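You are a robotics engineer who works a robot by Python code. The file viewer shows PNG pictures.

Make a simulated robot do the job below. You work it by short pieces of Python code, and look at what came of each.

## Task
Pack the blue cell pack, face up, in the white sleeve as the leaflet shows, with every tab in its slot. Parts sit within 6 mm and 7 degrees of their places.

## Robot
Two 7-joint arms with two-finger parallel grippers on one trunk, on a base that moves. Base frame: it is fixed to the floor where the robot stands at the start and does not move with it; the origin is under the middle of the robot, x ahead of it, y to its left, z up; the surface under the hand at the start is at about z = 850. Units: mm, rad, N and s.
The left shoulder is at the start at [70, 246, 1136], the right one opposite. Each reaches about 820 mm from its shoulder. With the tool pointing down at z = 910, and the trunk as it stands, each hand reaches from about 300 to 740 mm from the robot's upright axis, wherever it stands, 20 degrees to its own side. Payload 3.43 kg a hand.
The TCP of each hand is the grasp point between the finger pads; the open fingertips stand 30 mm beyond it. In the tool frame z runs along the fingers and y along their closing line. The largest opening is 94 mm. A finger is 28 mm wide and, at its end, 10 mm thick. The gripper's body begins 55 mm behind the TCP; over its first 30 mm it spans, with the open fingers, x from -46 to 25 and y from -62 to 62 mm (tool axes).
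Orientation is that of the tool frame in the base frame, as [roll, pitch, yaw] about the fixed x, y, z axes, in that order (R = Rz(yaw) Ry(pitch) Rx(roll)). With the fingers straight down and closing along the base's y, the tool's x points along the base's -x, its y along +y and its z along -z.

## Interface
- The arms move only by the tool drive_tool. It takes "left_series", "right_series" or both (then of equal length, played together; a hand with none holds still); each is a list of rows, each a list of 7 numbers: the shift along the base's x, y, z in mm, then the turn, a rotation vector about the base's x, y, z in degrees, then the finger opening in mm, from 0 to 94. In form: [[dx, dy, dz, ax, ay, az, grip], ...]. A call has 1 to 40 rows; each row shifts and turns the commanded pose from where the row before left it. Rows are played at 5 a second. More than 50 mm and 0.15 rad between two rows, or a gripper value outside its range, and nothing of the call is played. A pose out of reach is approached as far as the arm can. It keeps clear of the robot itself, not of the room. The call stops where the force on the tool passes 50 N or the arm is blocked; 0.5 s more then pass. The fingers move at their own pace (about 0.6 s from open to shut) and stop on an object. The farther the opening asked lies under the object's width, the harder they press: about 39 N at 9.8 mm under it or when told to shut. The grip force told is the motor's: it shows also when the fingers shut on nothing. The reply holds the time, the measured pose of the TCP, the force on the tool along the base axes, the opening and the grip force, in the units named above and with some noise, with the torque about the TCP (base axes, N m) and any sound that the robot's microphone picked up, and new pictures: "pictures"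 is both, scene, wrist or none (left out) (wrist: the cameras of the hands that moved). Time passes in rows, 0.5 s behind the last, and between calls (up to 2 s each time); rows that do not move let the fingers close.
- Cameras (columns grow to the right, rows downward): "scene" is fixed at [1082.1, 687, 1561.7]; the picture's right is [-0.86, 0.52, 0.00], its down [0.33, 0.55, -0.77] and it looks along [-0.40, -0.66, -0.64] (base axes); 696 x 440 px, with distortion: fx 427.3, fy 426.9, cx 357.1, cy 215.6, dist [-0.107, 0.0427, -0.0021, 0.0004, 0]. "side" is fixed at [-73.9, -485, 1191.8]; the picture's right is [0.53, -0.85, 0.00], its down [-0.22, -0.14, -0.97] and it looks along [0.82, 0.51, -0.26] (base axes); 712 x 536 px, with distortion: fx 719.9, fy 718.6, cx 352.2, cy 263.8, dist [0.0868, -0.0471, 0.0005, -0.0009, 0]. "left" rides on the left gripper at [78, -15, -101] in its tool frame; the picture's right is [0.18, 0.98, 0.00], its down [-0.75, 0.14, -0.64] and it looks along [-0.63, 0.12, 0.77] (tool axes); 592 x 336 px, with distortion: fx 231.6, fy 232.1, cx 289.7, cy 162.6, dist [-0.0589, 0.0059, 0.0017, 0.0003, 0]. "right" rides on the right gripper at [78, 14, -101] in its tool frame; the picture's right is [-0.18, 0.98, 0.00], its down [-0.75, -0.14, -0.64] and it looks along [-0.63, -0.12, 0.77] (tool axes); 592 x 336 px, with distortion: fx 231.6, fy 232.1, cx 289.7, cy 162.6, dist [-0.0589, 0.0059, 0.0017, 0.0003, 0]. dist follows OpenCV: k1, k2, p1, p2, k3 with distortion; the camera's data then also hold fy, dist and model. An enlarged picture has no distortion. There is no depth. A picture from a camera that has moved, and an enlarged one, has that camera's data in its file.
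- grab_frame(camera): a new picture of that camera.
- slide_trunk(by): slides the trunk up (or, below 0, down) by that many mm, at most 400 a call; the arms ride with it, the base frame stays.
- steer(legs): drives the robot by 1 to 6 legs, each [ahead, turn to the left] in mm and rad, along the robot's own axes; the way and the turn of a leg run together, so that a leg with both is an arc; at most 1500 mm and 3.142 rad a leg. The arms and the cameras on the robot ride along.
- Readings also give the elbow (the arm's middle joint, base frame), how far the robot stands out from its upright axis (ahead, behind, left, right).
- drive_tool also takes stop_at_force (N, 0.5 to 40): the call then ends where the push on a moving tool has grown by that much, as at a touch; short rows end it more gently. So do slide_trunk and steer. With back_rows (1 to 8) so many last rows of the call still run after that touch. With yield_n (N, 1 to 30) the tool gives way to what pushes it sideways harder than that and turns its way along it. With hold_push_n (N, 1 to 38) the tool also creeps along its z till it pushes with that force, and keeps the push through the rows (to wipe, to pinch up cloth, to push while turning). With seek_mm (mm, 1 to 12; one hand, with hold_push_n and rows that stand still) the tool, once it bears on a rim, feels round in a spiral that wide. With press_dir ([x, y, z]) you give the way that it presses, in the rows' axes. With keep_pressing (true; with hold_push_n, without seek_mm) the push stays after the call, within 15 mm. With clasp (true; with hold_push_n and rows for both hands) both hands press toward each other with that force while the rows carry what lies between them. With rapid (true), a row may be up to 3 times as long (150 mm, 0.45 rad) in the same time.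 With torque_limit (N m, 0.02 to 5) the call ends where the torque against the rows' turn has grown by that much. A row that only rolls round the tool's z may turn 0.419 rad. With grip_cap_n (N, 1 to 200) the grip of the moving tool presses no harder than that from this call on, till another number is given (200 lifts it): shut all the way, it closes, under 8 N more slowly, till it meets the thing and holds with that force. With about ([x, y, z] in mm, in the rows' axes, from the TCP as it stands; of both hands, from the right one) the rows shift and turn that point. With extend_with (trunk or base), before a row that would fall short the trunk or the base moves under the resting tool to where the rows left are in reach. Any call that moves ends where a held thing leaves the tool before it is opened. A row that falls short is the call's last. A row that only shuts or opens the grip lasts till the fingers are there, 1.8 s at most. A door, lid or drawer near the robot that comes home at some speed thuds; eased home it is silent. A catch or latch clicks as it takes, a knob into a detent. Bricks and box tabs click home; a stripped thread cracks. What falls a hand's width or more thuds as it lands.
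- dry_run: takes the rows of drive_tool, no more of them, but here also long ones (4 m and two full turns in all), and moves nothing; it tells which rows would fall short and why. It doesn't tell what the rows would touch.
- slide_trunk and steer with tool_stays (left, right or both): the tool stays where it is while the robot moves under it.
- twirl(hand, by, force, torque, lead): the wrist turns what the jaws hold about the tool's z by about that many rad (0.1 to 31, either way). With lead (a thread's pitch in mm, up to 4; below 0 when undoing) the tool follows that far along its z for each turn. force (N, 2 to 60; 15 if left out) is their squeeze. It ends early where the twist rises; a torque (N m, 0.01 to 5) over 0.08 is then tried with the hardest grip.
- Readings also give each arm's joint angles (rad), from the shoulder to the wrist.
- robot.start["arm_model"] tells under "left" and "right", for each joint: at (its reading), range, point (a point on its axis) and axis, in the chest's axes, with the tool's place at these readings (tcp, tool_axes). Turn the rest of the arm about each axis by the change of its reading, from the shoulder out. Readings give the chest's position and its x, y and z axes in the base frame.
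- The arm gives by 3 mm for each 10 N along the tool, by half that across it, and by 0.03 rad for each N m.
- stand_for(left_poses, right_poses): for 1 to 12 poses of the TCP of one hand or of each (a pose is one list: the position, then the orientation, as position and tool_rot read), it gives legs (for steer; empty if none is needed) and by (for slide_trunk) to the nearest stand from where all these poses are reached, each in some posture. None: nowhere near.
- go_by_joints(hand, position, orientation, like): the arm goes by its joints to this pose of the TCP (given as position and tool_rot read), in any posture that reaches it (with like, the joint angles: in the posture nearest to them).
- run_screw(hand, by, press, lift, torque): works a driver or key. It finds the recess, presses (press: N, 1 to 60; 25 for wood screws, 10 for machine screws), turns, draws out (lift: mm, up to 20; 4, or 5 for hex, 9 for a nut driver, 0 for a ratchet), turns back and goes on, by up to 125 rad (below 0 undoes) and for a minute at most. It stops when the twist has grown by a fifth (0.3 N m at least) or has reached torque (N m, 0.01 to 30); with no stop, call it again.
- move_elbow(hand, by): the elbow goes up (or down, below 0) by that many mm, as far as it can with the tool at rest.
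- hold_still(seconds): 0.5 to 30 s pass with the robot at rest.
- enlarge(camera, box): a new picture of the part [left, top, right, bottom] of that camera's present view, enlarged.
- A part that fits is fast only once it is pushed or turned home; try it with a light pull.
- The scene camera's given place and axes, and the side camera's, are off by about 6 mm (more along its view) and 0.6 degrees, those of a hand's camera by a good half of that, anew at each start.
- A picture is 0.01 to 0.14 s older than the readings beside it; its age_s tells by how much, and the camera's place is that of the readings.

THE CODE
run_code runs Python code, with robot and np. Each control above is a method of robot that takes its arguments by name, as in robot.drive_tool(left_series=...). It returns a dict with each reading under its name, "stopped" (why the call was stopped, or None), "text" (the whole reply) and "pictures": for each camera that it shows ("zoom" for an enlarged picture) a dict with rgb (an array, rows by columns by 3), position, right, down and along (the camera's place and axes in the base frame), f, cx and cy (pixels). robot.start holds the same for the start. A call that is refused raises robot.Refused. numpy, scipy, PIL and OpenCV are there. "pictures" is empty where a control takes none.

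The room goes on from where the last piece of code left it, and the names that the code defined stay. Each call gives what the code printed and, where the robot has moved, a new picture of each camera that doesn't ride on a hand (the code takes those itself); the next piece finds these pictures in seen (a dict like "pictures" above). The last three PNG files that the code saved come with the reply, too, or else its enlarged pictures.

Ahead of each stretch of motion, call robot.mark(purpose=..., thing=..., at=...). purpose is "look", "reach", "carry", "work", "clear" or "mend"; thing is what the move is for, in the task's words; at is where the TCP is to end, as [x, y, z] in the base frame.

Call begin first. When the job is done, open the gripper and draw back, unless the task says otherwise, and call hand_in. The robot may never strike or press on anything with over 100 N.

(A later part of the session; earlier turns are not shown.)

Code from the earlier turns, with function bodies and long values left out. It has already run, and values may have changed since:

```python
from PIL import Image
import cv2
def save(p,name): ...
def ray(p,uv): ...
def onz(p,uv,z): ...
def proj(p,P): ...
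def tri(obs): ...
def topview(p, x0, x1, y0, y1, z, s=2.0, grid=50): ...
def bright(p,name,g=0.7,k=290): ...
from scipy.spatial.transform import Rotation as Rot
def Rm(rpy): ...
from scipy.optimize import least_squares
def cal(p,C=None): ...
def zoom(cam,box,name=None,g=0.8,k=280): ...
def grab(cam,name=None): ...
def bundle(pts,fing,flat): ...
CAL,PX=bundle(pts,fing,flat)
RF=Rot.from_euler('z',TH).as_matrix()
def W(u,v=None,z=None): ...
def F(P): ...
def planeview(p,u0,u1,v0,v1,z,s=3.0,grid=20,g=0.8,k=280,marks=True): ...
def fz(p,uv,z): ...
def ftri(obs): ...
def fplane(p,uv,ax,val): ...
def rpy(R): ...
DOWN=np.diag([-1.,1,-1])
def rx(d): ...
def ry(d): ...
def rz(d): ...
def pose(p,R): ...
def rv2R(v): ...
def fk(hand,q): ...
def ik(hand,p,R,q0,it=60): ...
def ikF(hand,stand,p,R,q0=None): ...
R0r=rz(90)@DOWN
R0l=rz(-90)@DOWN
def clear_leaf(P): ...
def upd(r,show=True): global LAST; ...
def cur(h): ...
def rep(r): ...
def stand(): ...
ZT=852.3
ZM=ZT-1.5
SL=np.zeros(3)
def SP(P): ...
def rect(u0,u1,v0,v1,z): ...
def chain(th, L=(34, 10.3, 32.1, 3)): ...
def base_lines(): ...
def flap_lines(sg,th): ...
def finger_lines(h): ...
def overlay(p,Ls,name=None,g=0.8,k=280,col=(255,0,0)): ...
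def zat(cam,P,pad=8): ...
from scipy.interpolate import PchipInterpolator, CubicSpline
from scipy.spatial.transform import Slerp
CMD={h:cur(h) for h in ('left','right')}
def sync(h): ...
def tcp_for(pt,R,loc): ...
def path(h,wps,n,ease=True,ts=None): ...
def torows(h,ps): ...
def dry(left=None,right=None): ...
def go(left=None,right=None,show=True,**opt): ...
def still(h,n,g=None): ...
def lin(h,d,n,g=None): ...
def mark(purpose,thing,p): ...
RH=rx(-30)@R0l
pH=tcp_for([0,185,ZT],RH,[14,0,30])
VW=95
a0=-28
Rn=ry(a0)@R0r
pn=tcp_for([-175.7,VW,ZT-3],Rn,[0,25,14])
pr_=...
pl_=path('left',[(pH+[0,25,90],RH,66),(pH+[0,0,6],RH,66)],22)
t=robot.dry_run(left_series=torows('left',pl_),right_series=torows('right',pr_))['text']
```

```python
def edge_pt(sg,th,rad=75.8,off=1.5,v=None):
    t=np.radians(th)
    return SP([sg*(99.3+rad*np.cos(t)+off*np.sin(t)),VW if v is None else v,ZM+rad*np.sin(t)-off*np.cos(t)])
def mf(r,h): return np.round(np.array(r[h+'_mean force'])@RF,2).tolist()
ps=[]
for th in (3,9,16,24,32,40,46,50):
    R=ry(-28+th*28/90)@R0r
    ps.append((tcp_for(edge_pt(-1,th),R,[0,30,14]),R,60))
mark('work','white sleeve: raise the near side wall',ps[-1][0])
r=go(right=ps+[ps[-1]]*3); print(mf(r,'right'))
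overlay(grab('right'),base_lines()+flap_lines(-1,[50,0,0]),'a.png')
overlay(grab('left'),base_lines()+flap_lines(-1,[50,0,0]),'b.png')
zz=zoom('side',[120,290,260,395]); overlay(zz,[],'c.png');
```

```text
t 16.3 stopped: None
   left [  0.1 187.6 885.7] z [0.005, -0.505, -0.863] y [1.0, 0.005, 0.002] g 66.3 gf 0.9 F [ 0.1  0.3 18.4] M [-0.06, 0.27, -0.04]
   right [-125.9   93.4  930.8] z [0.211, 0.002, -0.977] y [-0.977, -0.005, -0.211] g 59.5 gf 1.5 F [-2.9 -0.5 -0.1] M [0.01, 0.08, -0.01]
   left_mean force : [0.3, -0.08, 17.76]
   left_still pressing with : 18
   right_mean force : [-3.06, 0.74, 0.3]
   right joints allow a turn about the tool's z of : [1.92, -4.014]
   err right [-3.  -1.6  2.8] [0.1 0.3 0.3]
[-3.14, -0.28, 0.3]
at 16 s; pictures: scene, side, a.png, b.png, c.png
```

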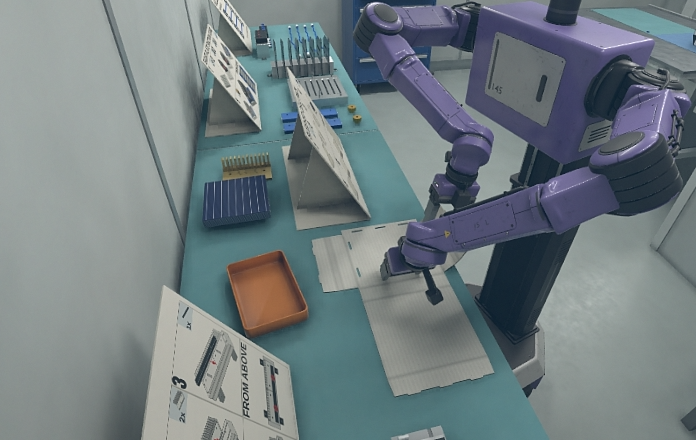

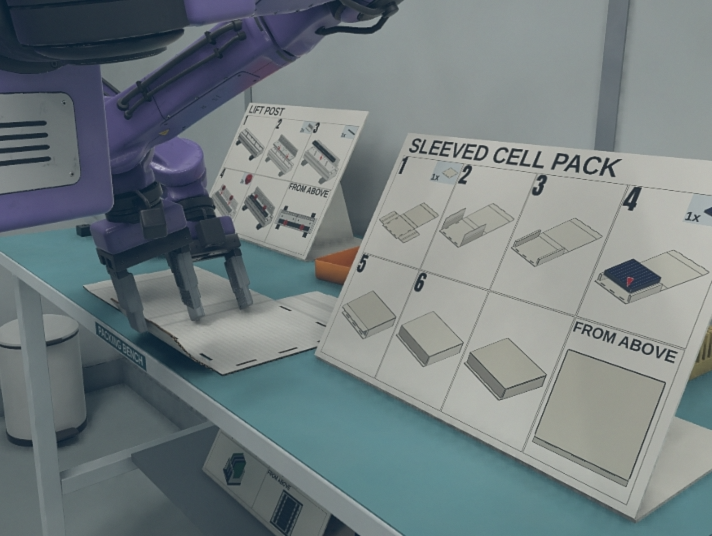

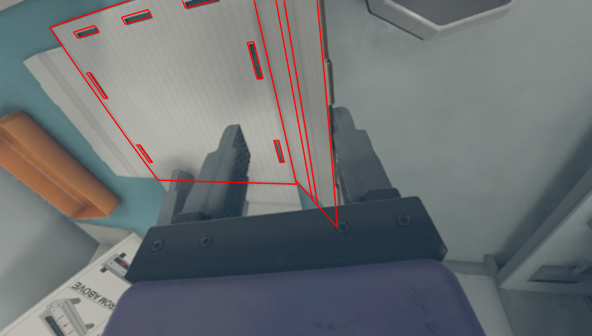

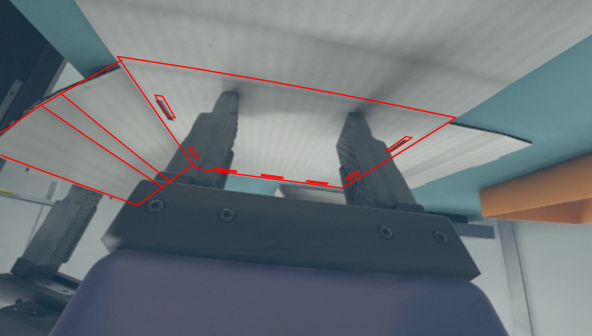

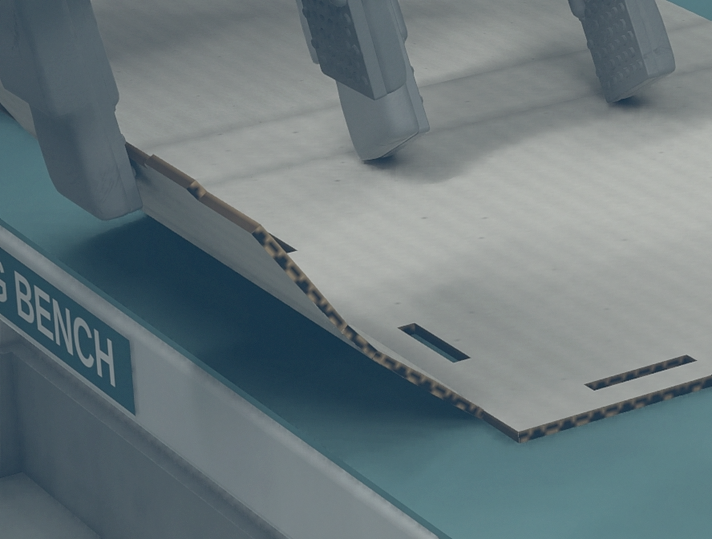

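```python
def profview(p,v,u0,u1,z0,z1,s=5.0,grid=10,g=0.8,k=280,draw=None):
    p=cal(p); Wd=int((u1-u0)*s); H=int((z1-z0)*s)
    uu,zz=np.meshgrid(u0+np.arange(Wd)/s,z1-np.arange(H)/s)
    P=W(SP(np.stack([uu.ravel(),np.full(uu.size,v),zz.ravel()],1)))
    uv=proj(p,P).astype(np.float32)
    im=cv2.remap(p['rgb'],uv[:,0].reshape(H,Wd),uv[:,1].reshape(H,Wd),cv2.INTER_CUBIC)
    im=np.ascontiguousarray(np.clip((im/255.)**g*k,0,255).astype(np.uint8))
    for z in range(int(np.ceil(z0/grid)*grid),int(z1),grid):
        for u in range(int(np.ceil(u0/grid)*grid),int(u1),grid):
            cv2.drawMarker(im,(int((u-u0)*s),int((z1-z)*s)),(255,0,0),cv2.MARKER_CROSS,3,1)
        cv2.putText(im,str(z),(2,int((z1-z)*s)+4),0,0.35,(255,255,0),1)
    for u in range(int(np.ceil(u0/grid)*grid),int(u1),grid):
        cv2.putText(im,str(u),(int((u-u0)*s)-12,12),0,0.35,(255,255,0),1)
    if draw is not None:
        for u,z in draw: cv2.circle(im,(int((u-u0)*s),int((z1-z)*s)),3,(0,255,0),1)
    return im
def prof(cam,v,u0,u1,z0=840,z1=945,**kw):
    z=zat(cam,SP([[u0,v,z0],[u1,v,z0],[u0,v,z1],[u1,v,z1]]),3)
    return profview(z,v,u0,u1,z0,z1,**kw)
def sv(ims,name): Image.fromarray(np.hstack(ims)).save(name)
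C=chain([38,12,8])*[-1,1]
sv([prof('side',16,-170,-60,draw=C),prof('left',191,-170,-60,draw=C)],'a.png')
```

```text
at 16 s; pictures: a.png
```

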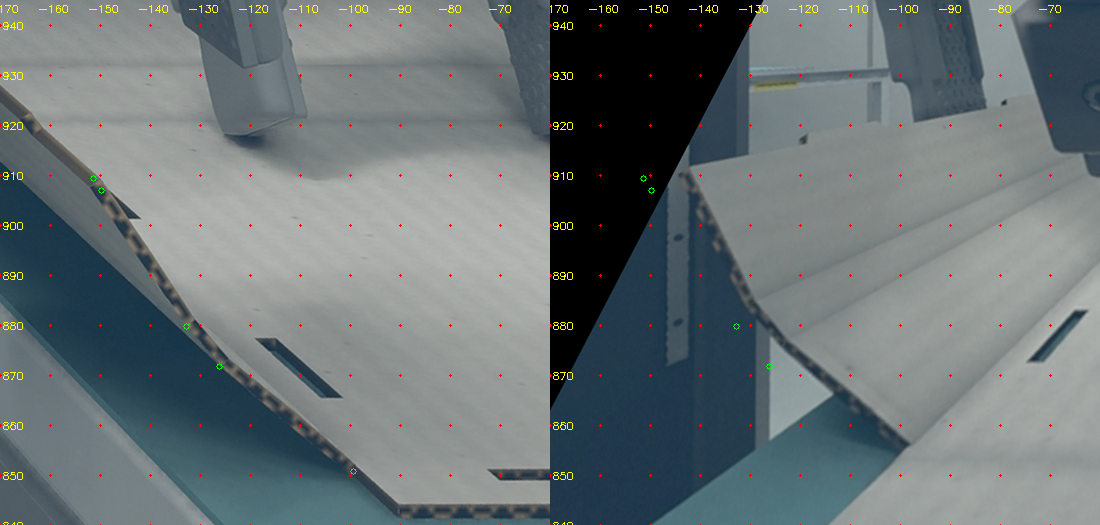

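```python
def face_pt(sg,th,d,off=1.5,v=None):
    C=chain(th); f=np.radians(sum(th))
    q=C[2]+d*np.array([np.cos(f),np.sin(f)])+off*np.array([np.sin(f),-np.cos(f)])
    return SP([sg*q[0],VW if v is None else v,q[1]])
def push_pose(sg,th,a,g=60,ov=16):
    # a: lean of the hand's top toward the sleeve's middle; the outer finger's pad pushes
    R=rz(SL[2])@ry(-sg*a)@R0r; y=-sg*g/2
    if sum(th)<90+a: p=tcp_for(face_pt(sg,th,32.1),R,[0,y,30-ov])
    else: p=tcp_for(face_pt(sg,th,32.1-ov),R,[0,y,30])
    return (p,R,g)
sync('right')
ps=[]
for s in (0.08,0.2,0.33,0.46,0.59,0.72,0.84,0.94,1):
    ps.append(push_pose(-1,[40+68*s,11-3*s,9-4*s],-12+30*s))
print(ps[0][0],cur('right')[0],ps[-1][0])
t=robot.dry_run(right_series=torows('right',ps))['text']; print(t)
if t.startswith('every'):
    mark('work','white sleeve: raise the near side wall',ps[-1][0])
    r=go(right=ps+[ps[-1]]*3); print(mf(r,'right'))
    C=chain([108,8,5])*[-1,1]
    sv([prof('side',16,-140,-30,draw=C),prof('left',191,-140,-30,draw=C)],'a.png')
    overlay(grab('right'),base_lines(),'b.png')
```

```text
[-116.6   95.   930.8] [-125.9   93.4  930.8] [-39.5  95.  926.2]
every row is in reach
t 18.8 stopped: None
   left [  0.2 187.6 885.7] z [0.005, -0.505, -0.863] y [1.0, 0.005, 0.002] g 66.3 gf 1.0 F [ 1.2  1.2 17.6] M [-0.05, 0.22, 0.0]
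   right [-39.2  96.9 926. ] z [-0.304, 0.001, -0.953] y [-0.953, 0.002, 0.304] g 58.9 gf 0.5 F [-1.7 -1.4  0.9] M [-0.04, 0.08, 0.03]
   left_mean force : [0.44, 0.05, 17.79]
   left_still pressing with : 18
   right_mean force : [-1.98, -0.16, 1.49]
   right joints allow a turn about the tool's z of : [3.491, -3.665]
   err right [ 0.3  1.9 -0.2] [-0.  -0.3 -0.1]
[-1.83, -0.78, 1.49]
at 19 s; pictures: scene, side, a.png, b.png
```

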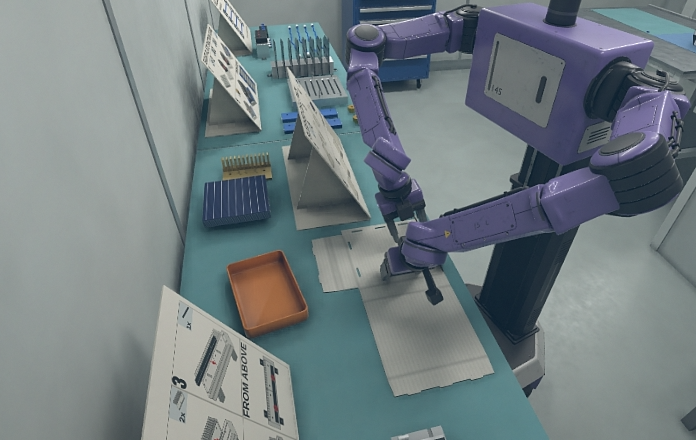

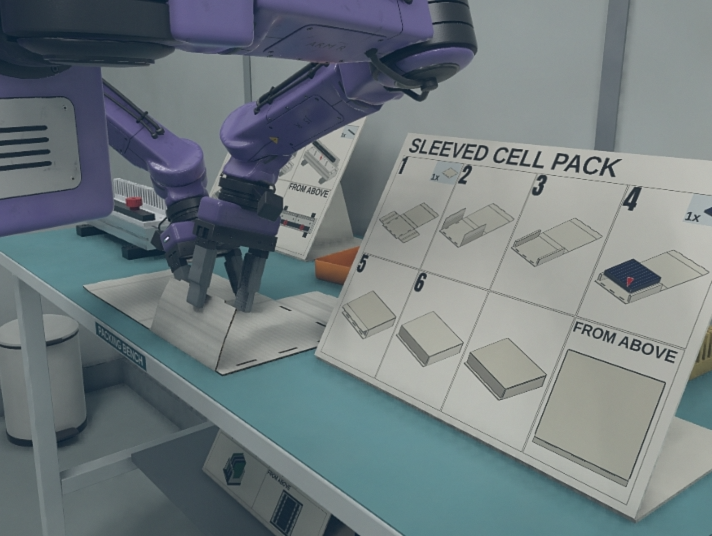

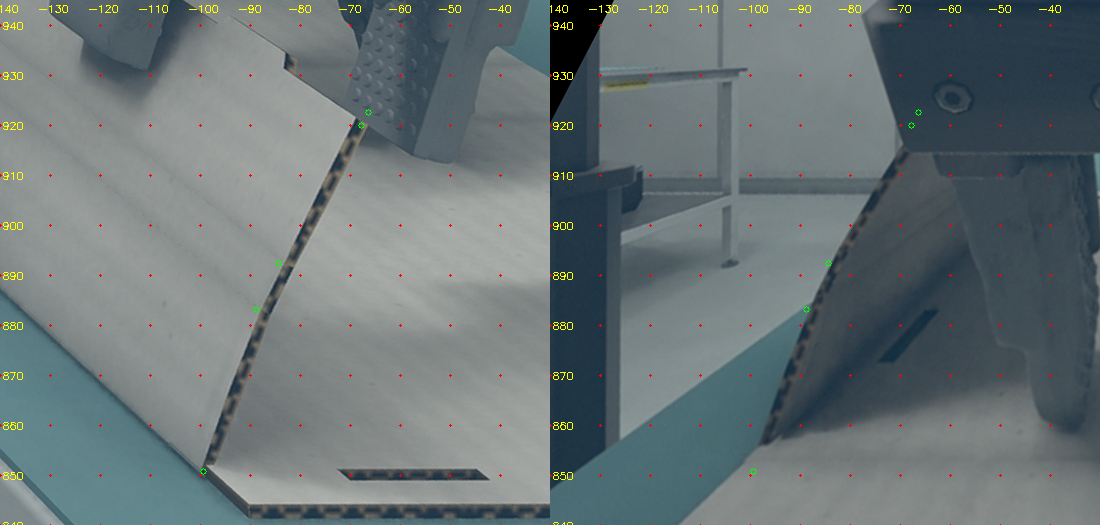

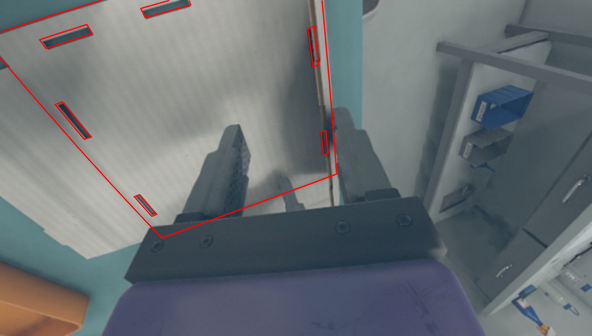

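```python
sync('right'); p0=CMD['right'][0]
VW=100
Rf=ry(4)@R0r; GF=80
pf=tcp_for([179.5,VW,849.6+3],Rf,[0,-GF/2,30])
ps=path('right',[(p0+[-4,-2,36],ry(14)@R0r,60),(np.array([40,85,955]),ry(8)@R0r,70),(pf+[-8,-2,22],Rf,GF),(pf,Rf,GF)],14)
t=robot.dry_run(right_series=torows('right',ps))['text']; print(t)
if t.startswith('every'):
    mark('reach','white sleeve: far side flap',pf)
    r=go(right=ps)
    C=chain([90,0,0])*[-1,1]
    sv([prof('side',16,-140,-30,draw=C),prof('left',191,-140,-30,draw=C)],'a.png')
    overlay(grab('right'),base_lines()+flap_lines(1,[0,0,0]),'b.png')
    zz=zat('right',[[160,70,850],[200,130,850],[160,130,850],[200,70,870]]); overlay(zz,[],'c.png')
```

```text
every row is in reach
t 23.4 stopped: None
   left [  0.2 187.6 885.7] z [0.003, -0.504, -0.864] y [1.0, 0.006, -0.001] g 66.3 gf 1.1 F [ 0.5  0.5 17.7] M [-0.06, 0.24, -0.03]
   right [144.2  98.2 885.2] z [-0.072, -0.003, -0.997] y [-0.997, 0.002, 0.072] g 81.2 gf 0.1 F [-0.7  0.2  0.4] M [0.0, -0.01, -0.02]
   left_still pressing with : 18
   right joints allow a turn about the tool's z of : [3.316, -2.793]
   err right [ 2.5 -1.8 -0.1] [-0.2  0.1 -0.1]
at 23 s; pictures: scene, side, a.png, b.png, c.png
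```

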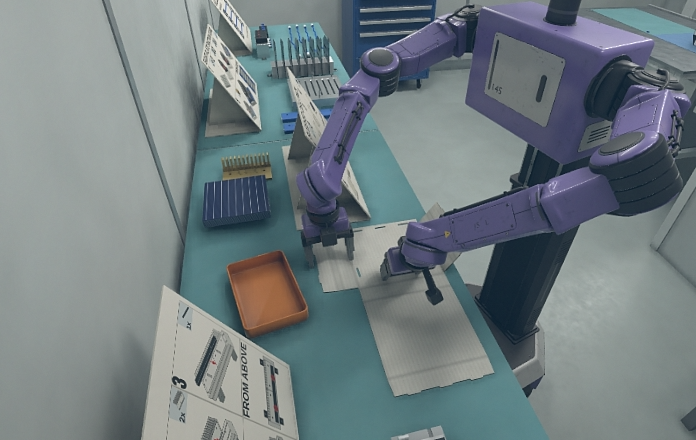

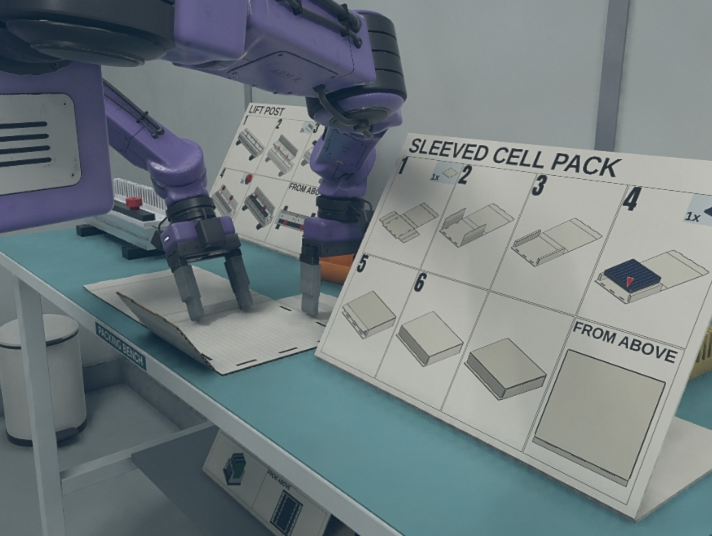

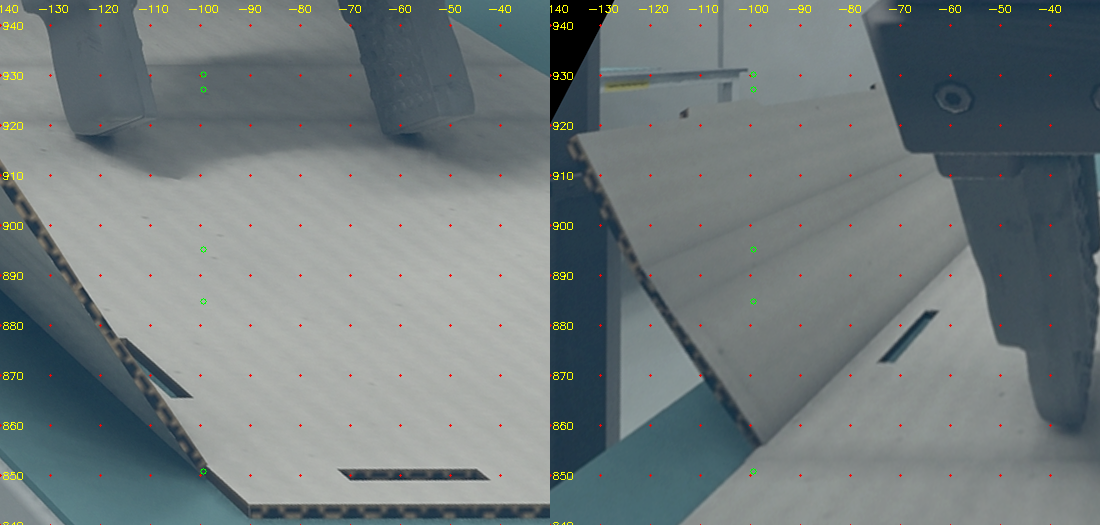

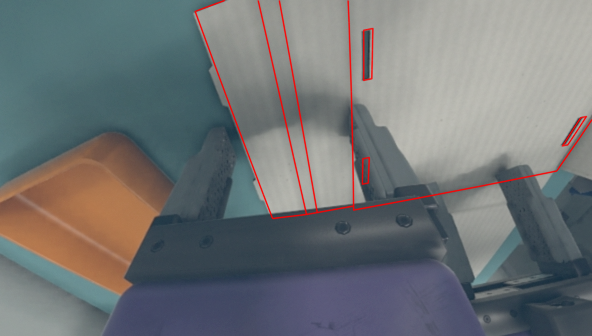

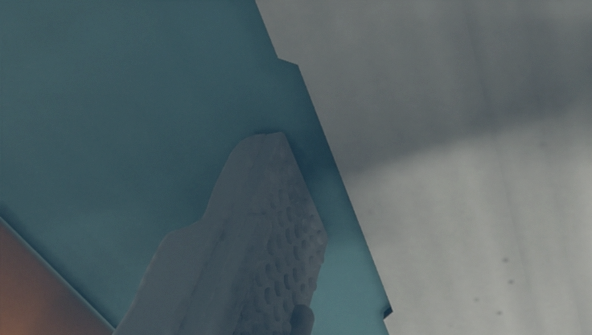

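```python
def tip(h,sy,x=0,z=30,extra=0):
    p,R,g=cur(h); return p+R@np.array([x,sy*(g/2+extra),z])
mark('reach','white sleeve: far side flap',pf+[-5,0,-3])
r=go(right=lin('right',[-1.5,0,-5],7),stop_at_force=2.0); print(tip('right',-1)); print(r['text'][:300])
```

```text
t 24.6 stopped: stopped in row 3 (right hand): the force on the tool changed by as much as was asked; the commanded pose now lies on the row's line, as far along as the tool got
   left [  0.2 187.6 885.7] z [0.002, -0.504, -0.864] y [1.0, 0.003, 0.001] g 66.3 gf 1.1 F [-0.6  0.2 17.8] M [-0.03, 0.25, -0.01]
   right [144.7  98.9 882.5] z [-0.072, -0.003, -0.997] y [-0.997, 0.002, 0.072] g 81.2 gf 0.1 F [-0.2 -0.1  1.2] M [-0.0, 0.01, -0.01]
   left_still pressing with : 18
   right joints allow a turn about the tool's z of : [3.316, -2.793]
   stopped in row 3 (right hand) : the force on the tool changed by as much as was asked; the commanded pose now lies on the row's line, as far along as the tool got
   err right [ 4.5 -1.1  2.2] [-0.2  0.1 -0.1]
[183.1  98.7 849.7]
time_s: 24.6
left_position: [656.1, 197.0, 885.7]
left_tool_rot: [3.141, 0.528, 1.249]
left_ft_force: [-0.5, 0.4, 17.8]
left_still pressing with: 18
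left_moment: [0.05, 0.25, -0.01]
left_gripper_width: 66.3
left_grasp_force: 1.1
left_joint angles: [1.703, 0.59, 0.796, 1.642, -0.597, -0.717, -1.189]
at 25 s; pictures: scene, side
```

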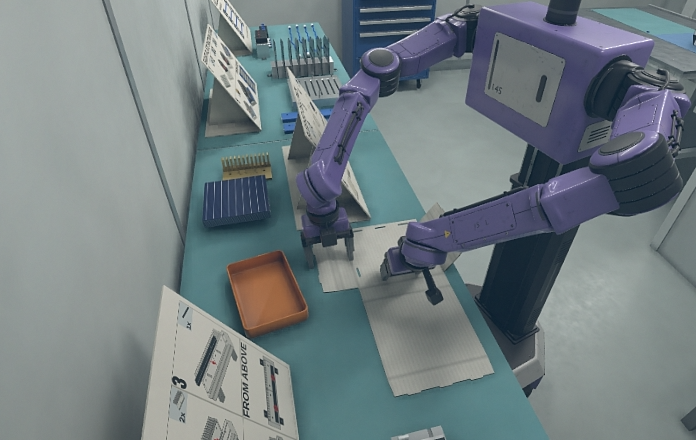

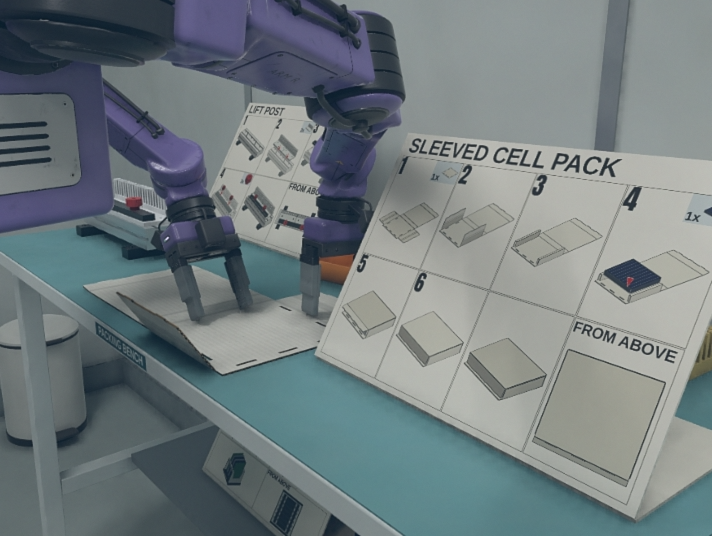

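```python
p,R,g=CMD['right']
ps=[(p+[-1.0*(i+1),0,0.3],R,g) for i in range(11)]
r=go(right=ps,stop_at_force=3.5); print(tip('right',-1))
zz=zat('right',[[160,70,850],[200,130,850],[160,130,850],[200,70,870]]); overlay(zz,[],'c.png',0.6,330)
sv([prof('left',191,90,200)],'a.png')
```

```text
t 27.7 stopped: stopped in row 11 (right hand): the force on the tool changed by as much as was asked; the commanded pose now lies on the row's line, as far along as the tool got
   left [  0.2 187.6 885.7] z [0.003, -0.504, -0.864] y [1.0, 0.004, 0.001] g 66.3 gf 1.2 F [-0.6  0.9 18.3] M [-0.05, 0.23, 0.04]
   right [137.3  98.6 883.9] z [-0.072, -0.005, -0.997] y [-0.997, 0.003, 0.072] g 81.3 gf 0.8 F [ 0.5 -0.3  0.3] M [-0.03, -0.06, -0.02]
   left_still pressing with : 18
   right joints allow a turn about the tool's z of : [3.316, -2.967]
   stopped in row 11 (right hand) : the force on the tool changed by as much as was asked; the commanded pose now lies on the row's line, as far along as the tool got
   err right [ 3.6 -0.3  1.1] [-0.1  0.   0. ]
[175.7  98.4 851.1]
at 28 s; pictures: scene, side, c.png, a.png
```

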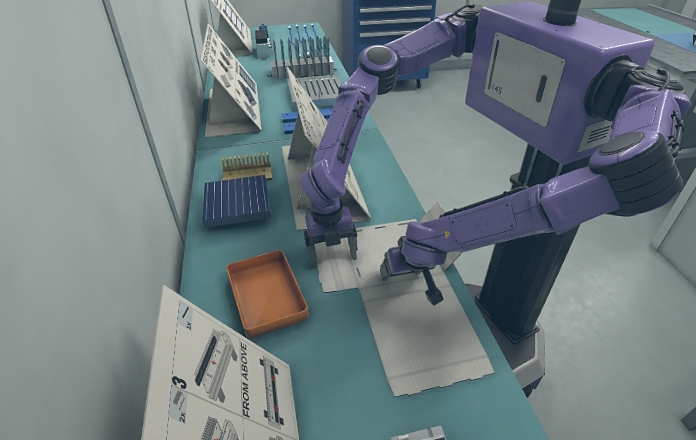

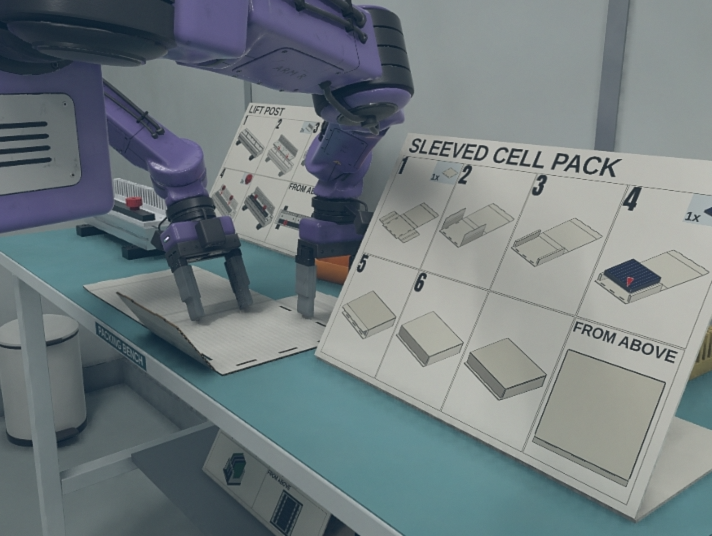

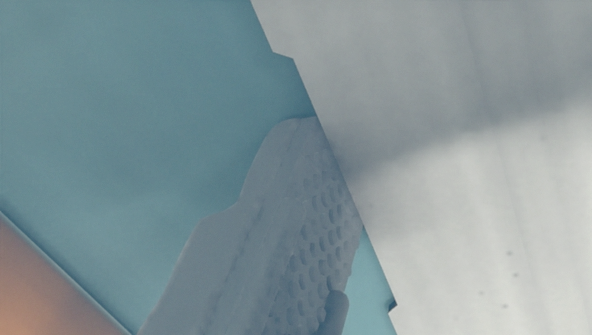

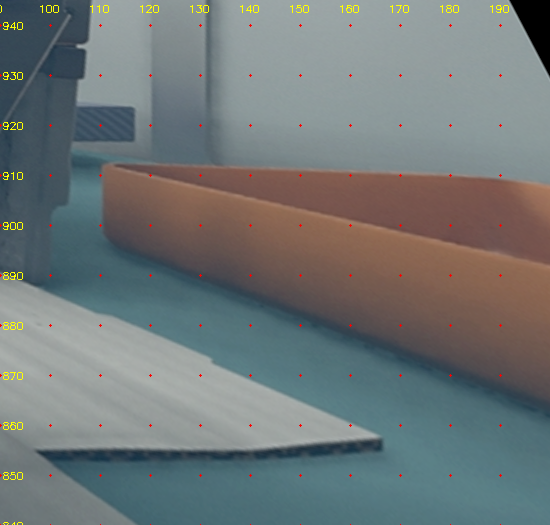

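```python
cl1=zoom('left',[100,40,300,200]); overlay(cl1,base_lines(),'a.png')
cl2=zoom('left',[340,95,550,215]); overlay(cl2,base_lines()+flap_lines(1,[0,0,0]),'b.png')
zz=zat('scene',[[120,10,850],[200,200,850],[120,200,850],[200,10,870]],3); overlay(zz,flap_lines(1,[0,0,0]),'c.png');
```

```text
at 28 s; pictures: a.png, b.png, c.png
```

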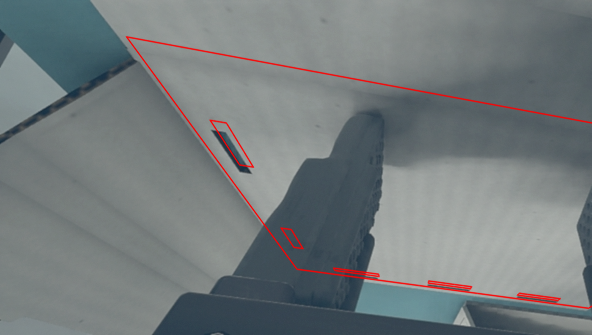

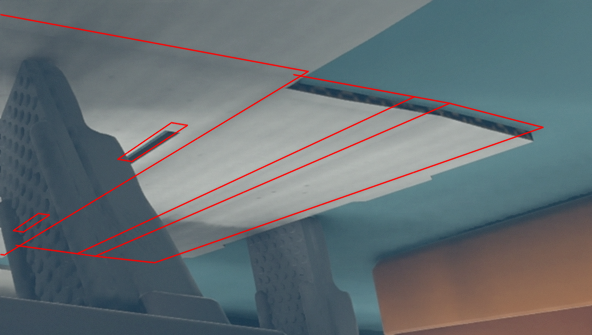

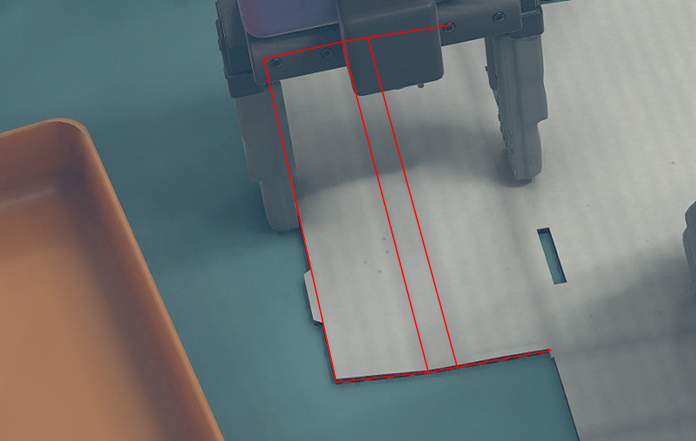

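```python
CAL0={k:v.copy() for k,v in CAL.items()}
def pnp(cam,obs,sp=4,sr=0.008):
    def res(x):
        C=dict(CAL); C[cam]=x*np.array([1,1,1,.001,.001,.001]); r=list((C[cam][:3]-CAL0[cam][:3])/sp)+list((C[cam][3:]-CAL0[cam][3:])/sr)
        for p,uv,P in obs: r+=list((proj(cal(p,C),W(P))[0]-uv)/1.2)
        return np.array(r)
    s=least_squares(res,CAL0[cam]/np.array([1,1,1,.001,.001,.001])); print('pnp',s.x,np.round(s.fun[6:],1)); return s.x*np.array([1,1,1,.001,.001,.001])
CAL['left']=pnp('left',[(cl1,(212,131),(-91.5,162.3,ZT)),(cl1,(225,132),(-86.5,162.3,ZT)),(cl1,(251,173),(-86.5,134.3,ZT)),(cl1,(240,171),(-91.5,134.3,ZT)),(cl2,(166,131),(86.5,162.3,ZT)),(cl2,(179,133),(91.5,162.3,ZT)),(cl2,(134,163),(91.5,134.3,ZT)),(cl2,(286,88),(99.3,191,ZT)),(cl1,(468,288),(14,-26.2,855.5))])
sync('right'); p,R,g=CMD['right']; t0=tip('right',-1)
ps=[(p+[-1.5,0,0.2],R,g),(p+[-2.3,0,1.5],R,g)]
for th in ((0,5,5),(1,8,8),(3,12,11),(6,16,13),(9,18,14),(11,18,14)):
    e=face_pt(1,th,32.1,off=1.0); ps.append((p+np.array([e[0]-t0[0]-2,0,e[2]-t0[2]-0.5]),R,g))
print([q[0]-p for q in ps])
mark('work','white sleeve: raise the far side wall',ps[-1][0])
r=go(right=ps+[ps[-1]]*2); print(mf(r,'right'),tip('right',-1))
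zz=zat('right',[[150,70,870],[190,130,870],[150,130,870],[190,70,900]]); overlay(zz,[],'c.png',0.6,330)
C=np.vstack([chain([11,18,14]),tip('right',-1)[[0,2]]])
sv([prof('left',191,90,200,draw=C),prof('scene',191,90,200,draw=C)],'a.png')
zz=zat('left',[[140,70,860],[190,130,860],[140,130,910],[190,70,910]]); overlay(zz,[],'b.png',0.6,330);
```

```text
pnp [  4.1  -6.8   2.  -50.7 -24.6   0.9] [-1.9 -0.3  0.5  0.9  2.6 -0.9  0.6 -0.9 -0.1 -2.4  2.5 -2.  -4.9 -0.7  1.   2.6 -1.2  6.4]
[array([-1.5,  0. ,  0.2]), array([-2.3,  0. ,  1.5]), array([-2.4,  0. ,  4.7]), array([-3.2,  0. ,  9.9]), array([-5.2,  0. , 16.8]), array([-8.2,  0. , 24.2]), array([-10.8,   0. ,  29.5]), array([-11.9,   0. ,  31.9])]
t 29.7 stopped: None
   left [  0.1 187.6 885.7] z [0.002, -0.503, -0.864] y [1.0, 0.002, 0.001] g 66.2 gf 0.7 F [-1.2  1.1 18.1] M [-0.06, 0.18, -0.02]
   right [124.4  98.8 915.8] z [-0.066, -0.003, -0.998] y [-0.998, 0.002, 0.066] g 79.0 gf 0.0 F [-0.5 -0.3  0.1] M [-0.02, -0.03, 0.04]
   left_mean force : [-0.49, 1.17, 17.65]
   left_still pressing with : 18
   right_mean force : [-0.15, -0.11, -0.63]
   right joints allow a turn about the tool's z of : [3.491, -3.142]
   err right [-1.1  0.2  0. ] [ 0.1 -0.3  0. ]
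[-0.11, -0.15, -0.63] [161.8  98.6 883.3]
at 30 s; pictures: scene, side, c.png, a.png, b.png
```

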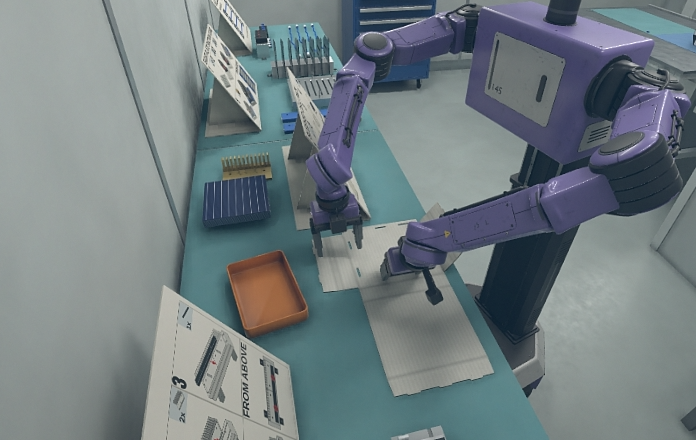

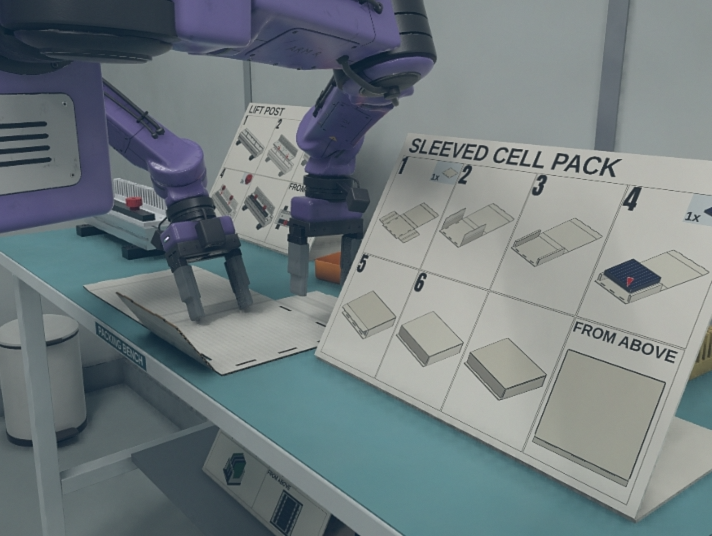

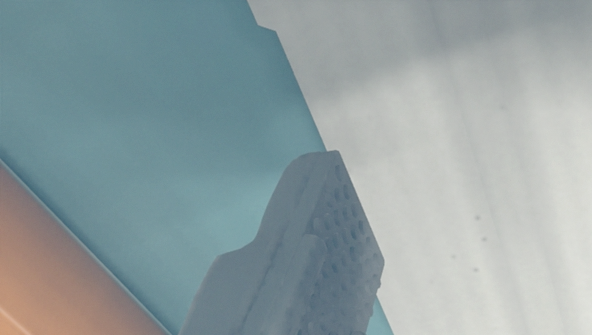

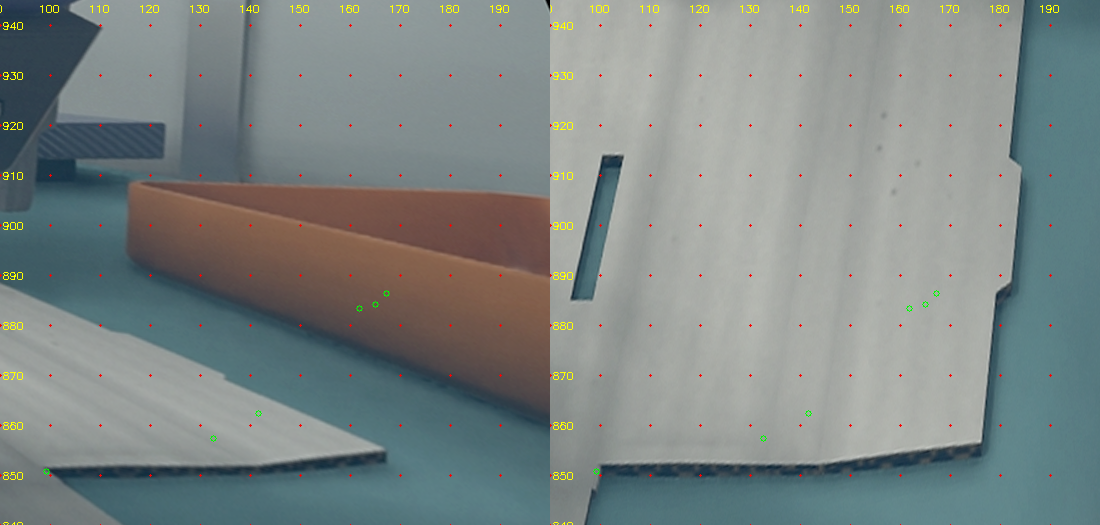

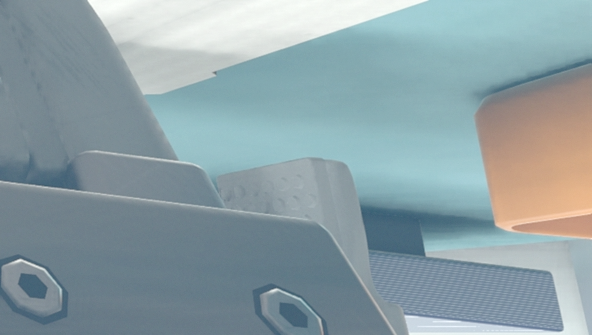

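```python
CAL['left']=CAL0['left'].copy()
sync('right'); p,R,g=CMD['right']; t0=tip('right',-1)
def at_tip(u,z): return p+np.array([u-t0[0],0,z-t0[2]])
ps=path('right',[(at_tip(177,866),R,g),(at_tip(180,850.0),R,g)],6)
mark('mend','white sleeve: far side flap',ps[-1][0])
r=go(right=ps); print(tip('right',-1))
zz=zat('right',[[160,70,850],[200,130,850],[160,130,850],[200,70,870]]); overlay(zz,[],'c.png',0.6,330)
zz=zoom('left',[400,140,500,200],'b.png',0.6,330)
```

```text
t 31.3 stopped: None
   left [  0.1 187.6 885.7] z [0.002, -0.503, -0.864] y [1.0, 0.002, 0.001] g 66.2 gf 0.5 F [-0.3 -0.5 17.8] M [-0.08, 0.24, -0.05]
   right [142.7  98.5 883.1] z [-0.068, -0.006, -0.998] y [-0.998, 0.003, 0.068] g 79.0 gf 0.2 F [-0.3 -0.6  0.4] M [-0.03, -0.02, -0.03]
   left_still pressing with : 18
   right joints allow a turn about the tool's z of : [3.316, -2.967]
   err right [ 0.2 -0.3  0.6] [-0.2  0.1 -0. ]
[180.1  98.2 850.5]
at 31 s; pictures: scene, side, c.png, b.png
```

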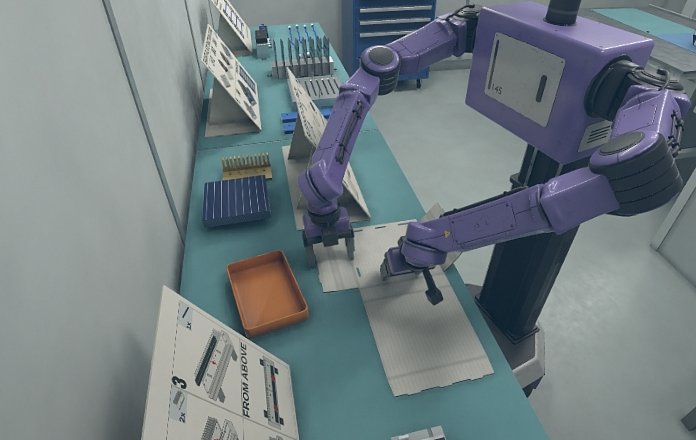

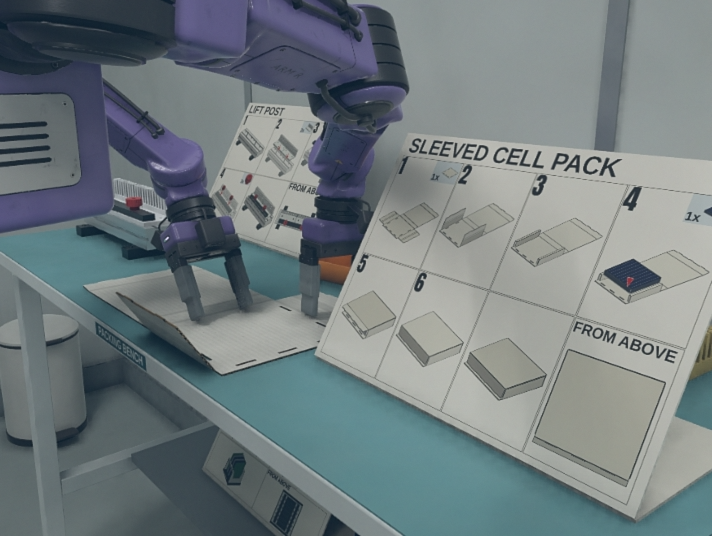

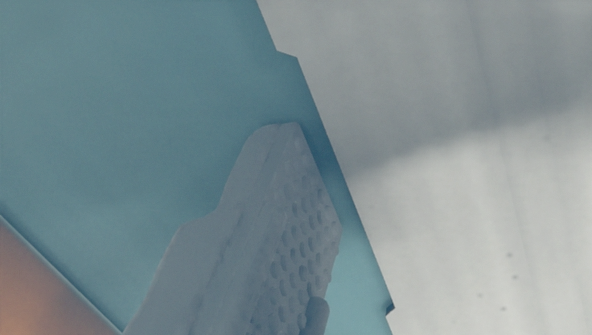

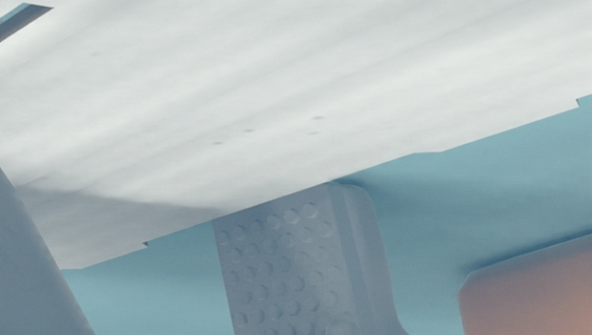

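```python
sync('right'); p,R,g=CMD['right']; t0=tip('right',-1)
ps=[(at_tip(177,850.3),R,g),(at_tip(174.5,850.3),R,g),(at_tip(173.3,851.5),R,g)]
for th,ov in (((0,4,11),3),((2,7,13),3),((6,11,16),3.3),((12,13,18),3.5),((20,13,18),4),((30,13,18),4.5),((39,13,18),5),((45,13,18),6)):
    e=face_pt(1,th,32.1); ps.append((at_tip(e[0]-1.5,e[2]-ov),R,g))
print([q[0]-p+t0 for q in ps])
mark('work','white sleeve: raise the far side wall',ps[-1][0])
r=go(right=ps+[ps[-1]]*2); print(mf(r,'right'),tip('right',-1))
overlay(grab('right'),base_lines(),'b.png')
C=np.vstack([chain([45,13,18]),tip('right',-1)[[0,2]]])
sv([prof('left',191,90,200,draw=C),prof('scene',191,90,200,draw=C)],'a.png')
```

```text
[array([177. ,  98.2, 850.3]), array([174.5,  98.2, 850.3]), array([173.3,  98.2, 851.5]), array([173.5,  98.2, 855.4]), array([172.3,  98.2, 861.2]), array([169.2,  98.2, 870.3]), array([164.9,  98.2, 879.5]), array([159.8,  98.2, 888. ]), array([151.7,  98.2, 897.7]), array([143. ,  98.2, 905. ]), array([136.5,  98.2, 908.4])]
t 33.9 stopped: None
   left [  0.1 187.6 885.7] z [0.002, -0.503, -0.864] y [1.0, 0.002, 0.001] g 66.2 gf 1.1 F [-1.7  1.3 19. ] M [-0.02, 0.24, -0.05]
   right [ 97.4  97.8 940.4] z [-0.066, -0.003, -0.998] y [-0.998, 0.002, 0.066] g 79.0 gf 0.1 F [-0.7 -0.5  0.4] M [-0.02, -0.07, -0.04]
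   left_mean force : [-2.02, 1.4, 18.63]
   left_still pressing with : 18
   right_mean force : [-0.33, -0.26, 0.48]
   right joints allow a turn about the tool's z of : [3.491, -3.142]
   err right [-1.8 -0.7 -0.6] [ 0.2 -0.1  0. ]
[-0.23, -0.35, 0.48] [134.8  97.6 907.9]
at 34 s; pictures: scene, side, b.png, a.png
```

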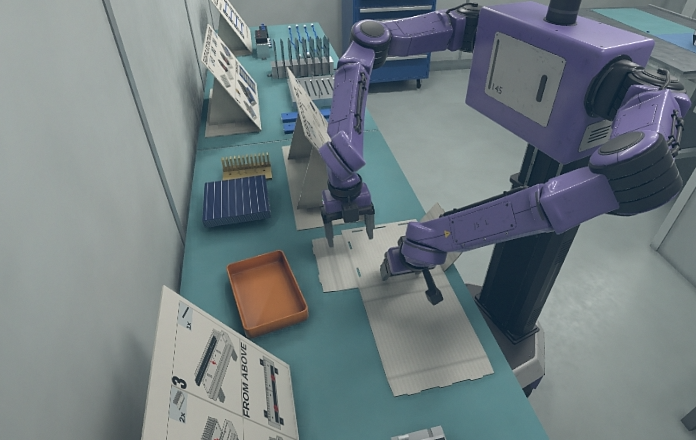

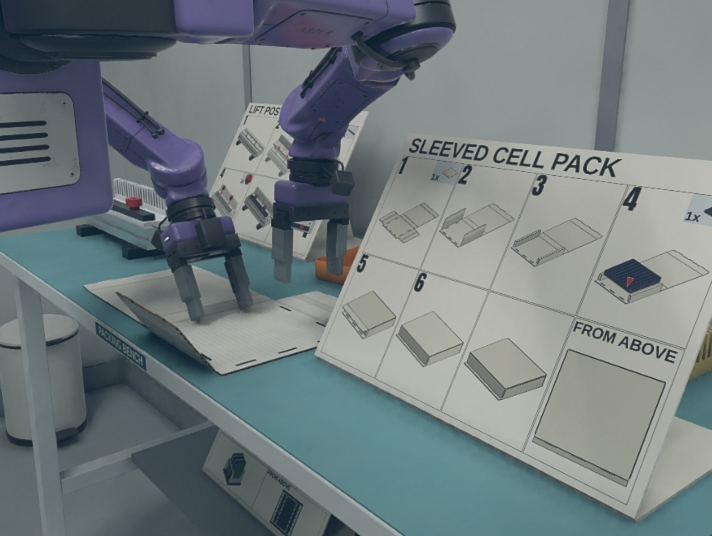

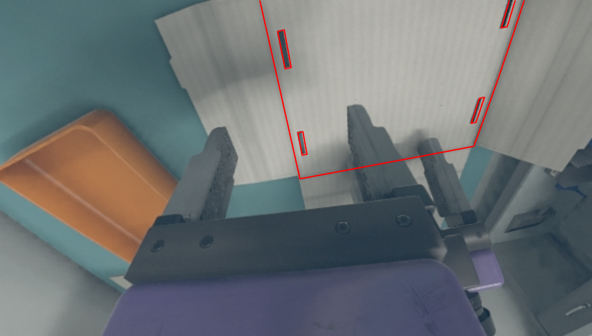

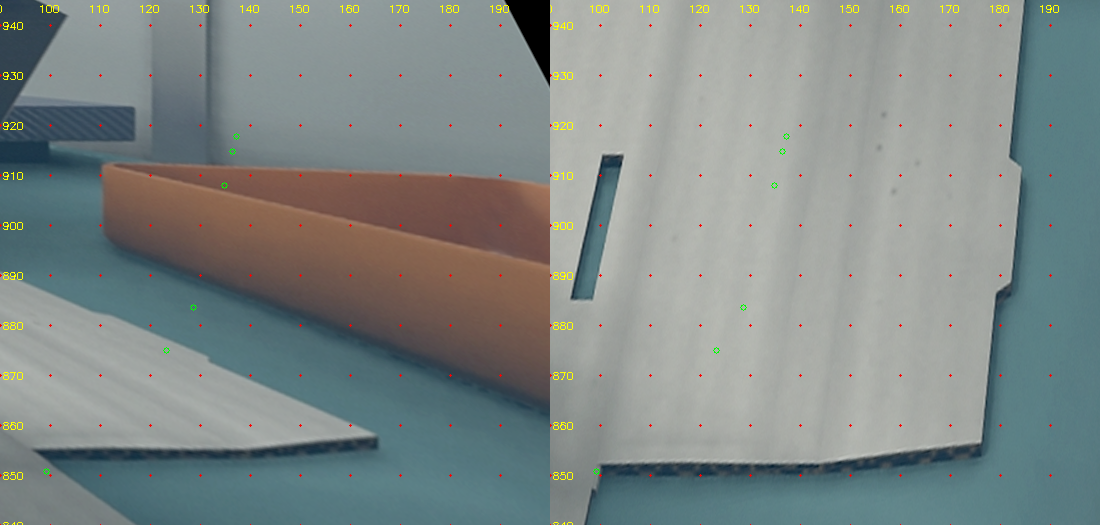

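```python
sync('right'); p,R,g=CMD['right']; t0=tip('right',-1)
ps=path('right',[(at_tip(173,872),R,g),(at_tip(180,851.5),R,g)],7)
mark('mend','white sleeve: far side flap',at_tip(176,850))
r=go(right=ps,show=False); print(tip('right',-1))
t1=tip('right',-1)
if t1[0]>176.5:
    r=go(right=lin('right',[0,0,849.4-t1[2]],2)+[ (CMD['right'][0]+[0,0,849.4-t1[2]],R,g)]*5,hold_push_n=7,press_dir=(RF@[-1,0,0]).tolist(),keep_pressing=True)
    print(tip('right',-1))
zz=zat('right',[[160,70,850],[200,130,850],[160,130,850],[200,70,870]]); overlay(zz,[],'c.png',0.6,330)
zz=zoom('left',[400,140,500,200],'b.png',0.6,330)
```

```text
[179.7  99.7 851.7]
t 37.5 stopped: None
   left [  0.1 187.6 885.7] z [0.002, -0.503, -0.864] y [1.0, 0.002, 0.001] g 66.2 gf 0.8 F [-4.5  1.3 18.1] M [-0.04, 0.2, -0.02]
   right [136.5  99.1 884.1] z [-0.06, 0.0, -0.998] y [-0.998, 0.0, 0.06] g 79.4 gf 2.5 F [5.6 1.3 2.7] M [0.08, -0.31, 0.06]
   left_mean force : [-2.36, 1.7, 18.85]
   left_still pressing with : 18
   right_mean force : [3.13, -0.38, 1.99]
   right_still pressing with : 7
   right joints allow a turn about the tool's z of : [3.316, -2.967]
   err right [-6.   1.3  2.3] [ 0.2 -0.3  0.1]
[174.4  99.1 851.8]
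at 38 s; pictures: scene, side, c.png, b.png
```

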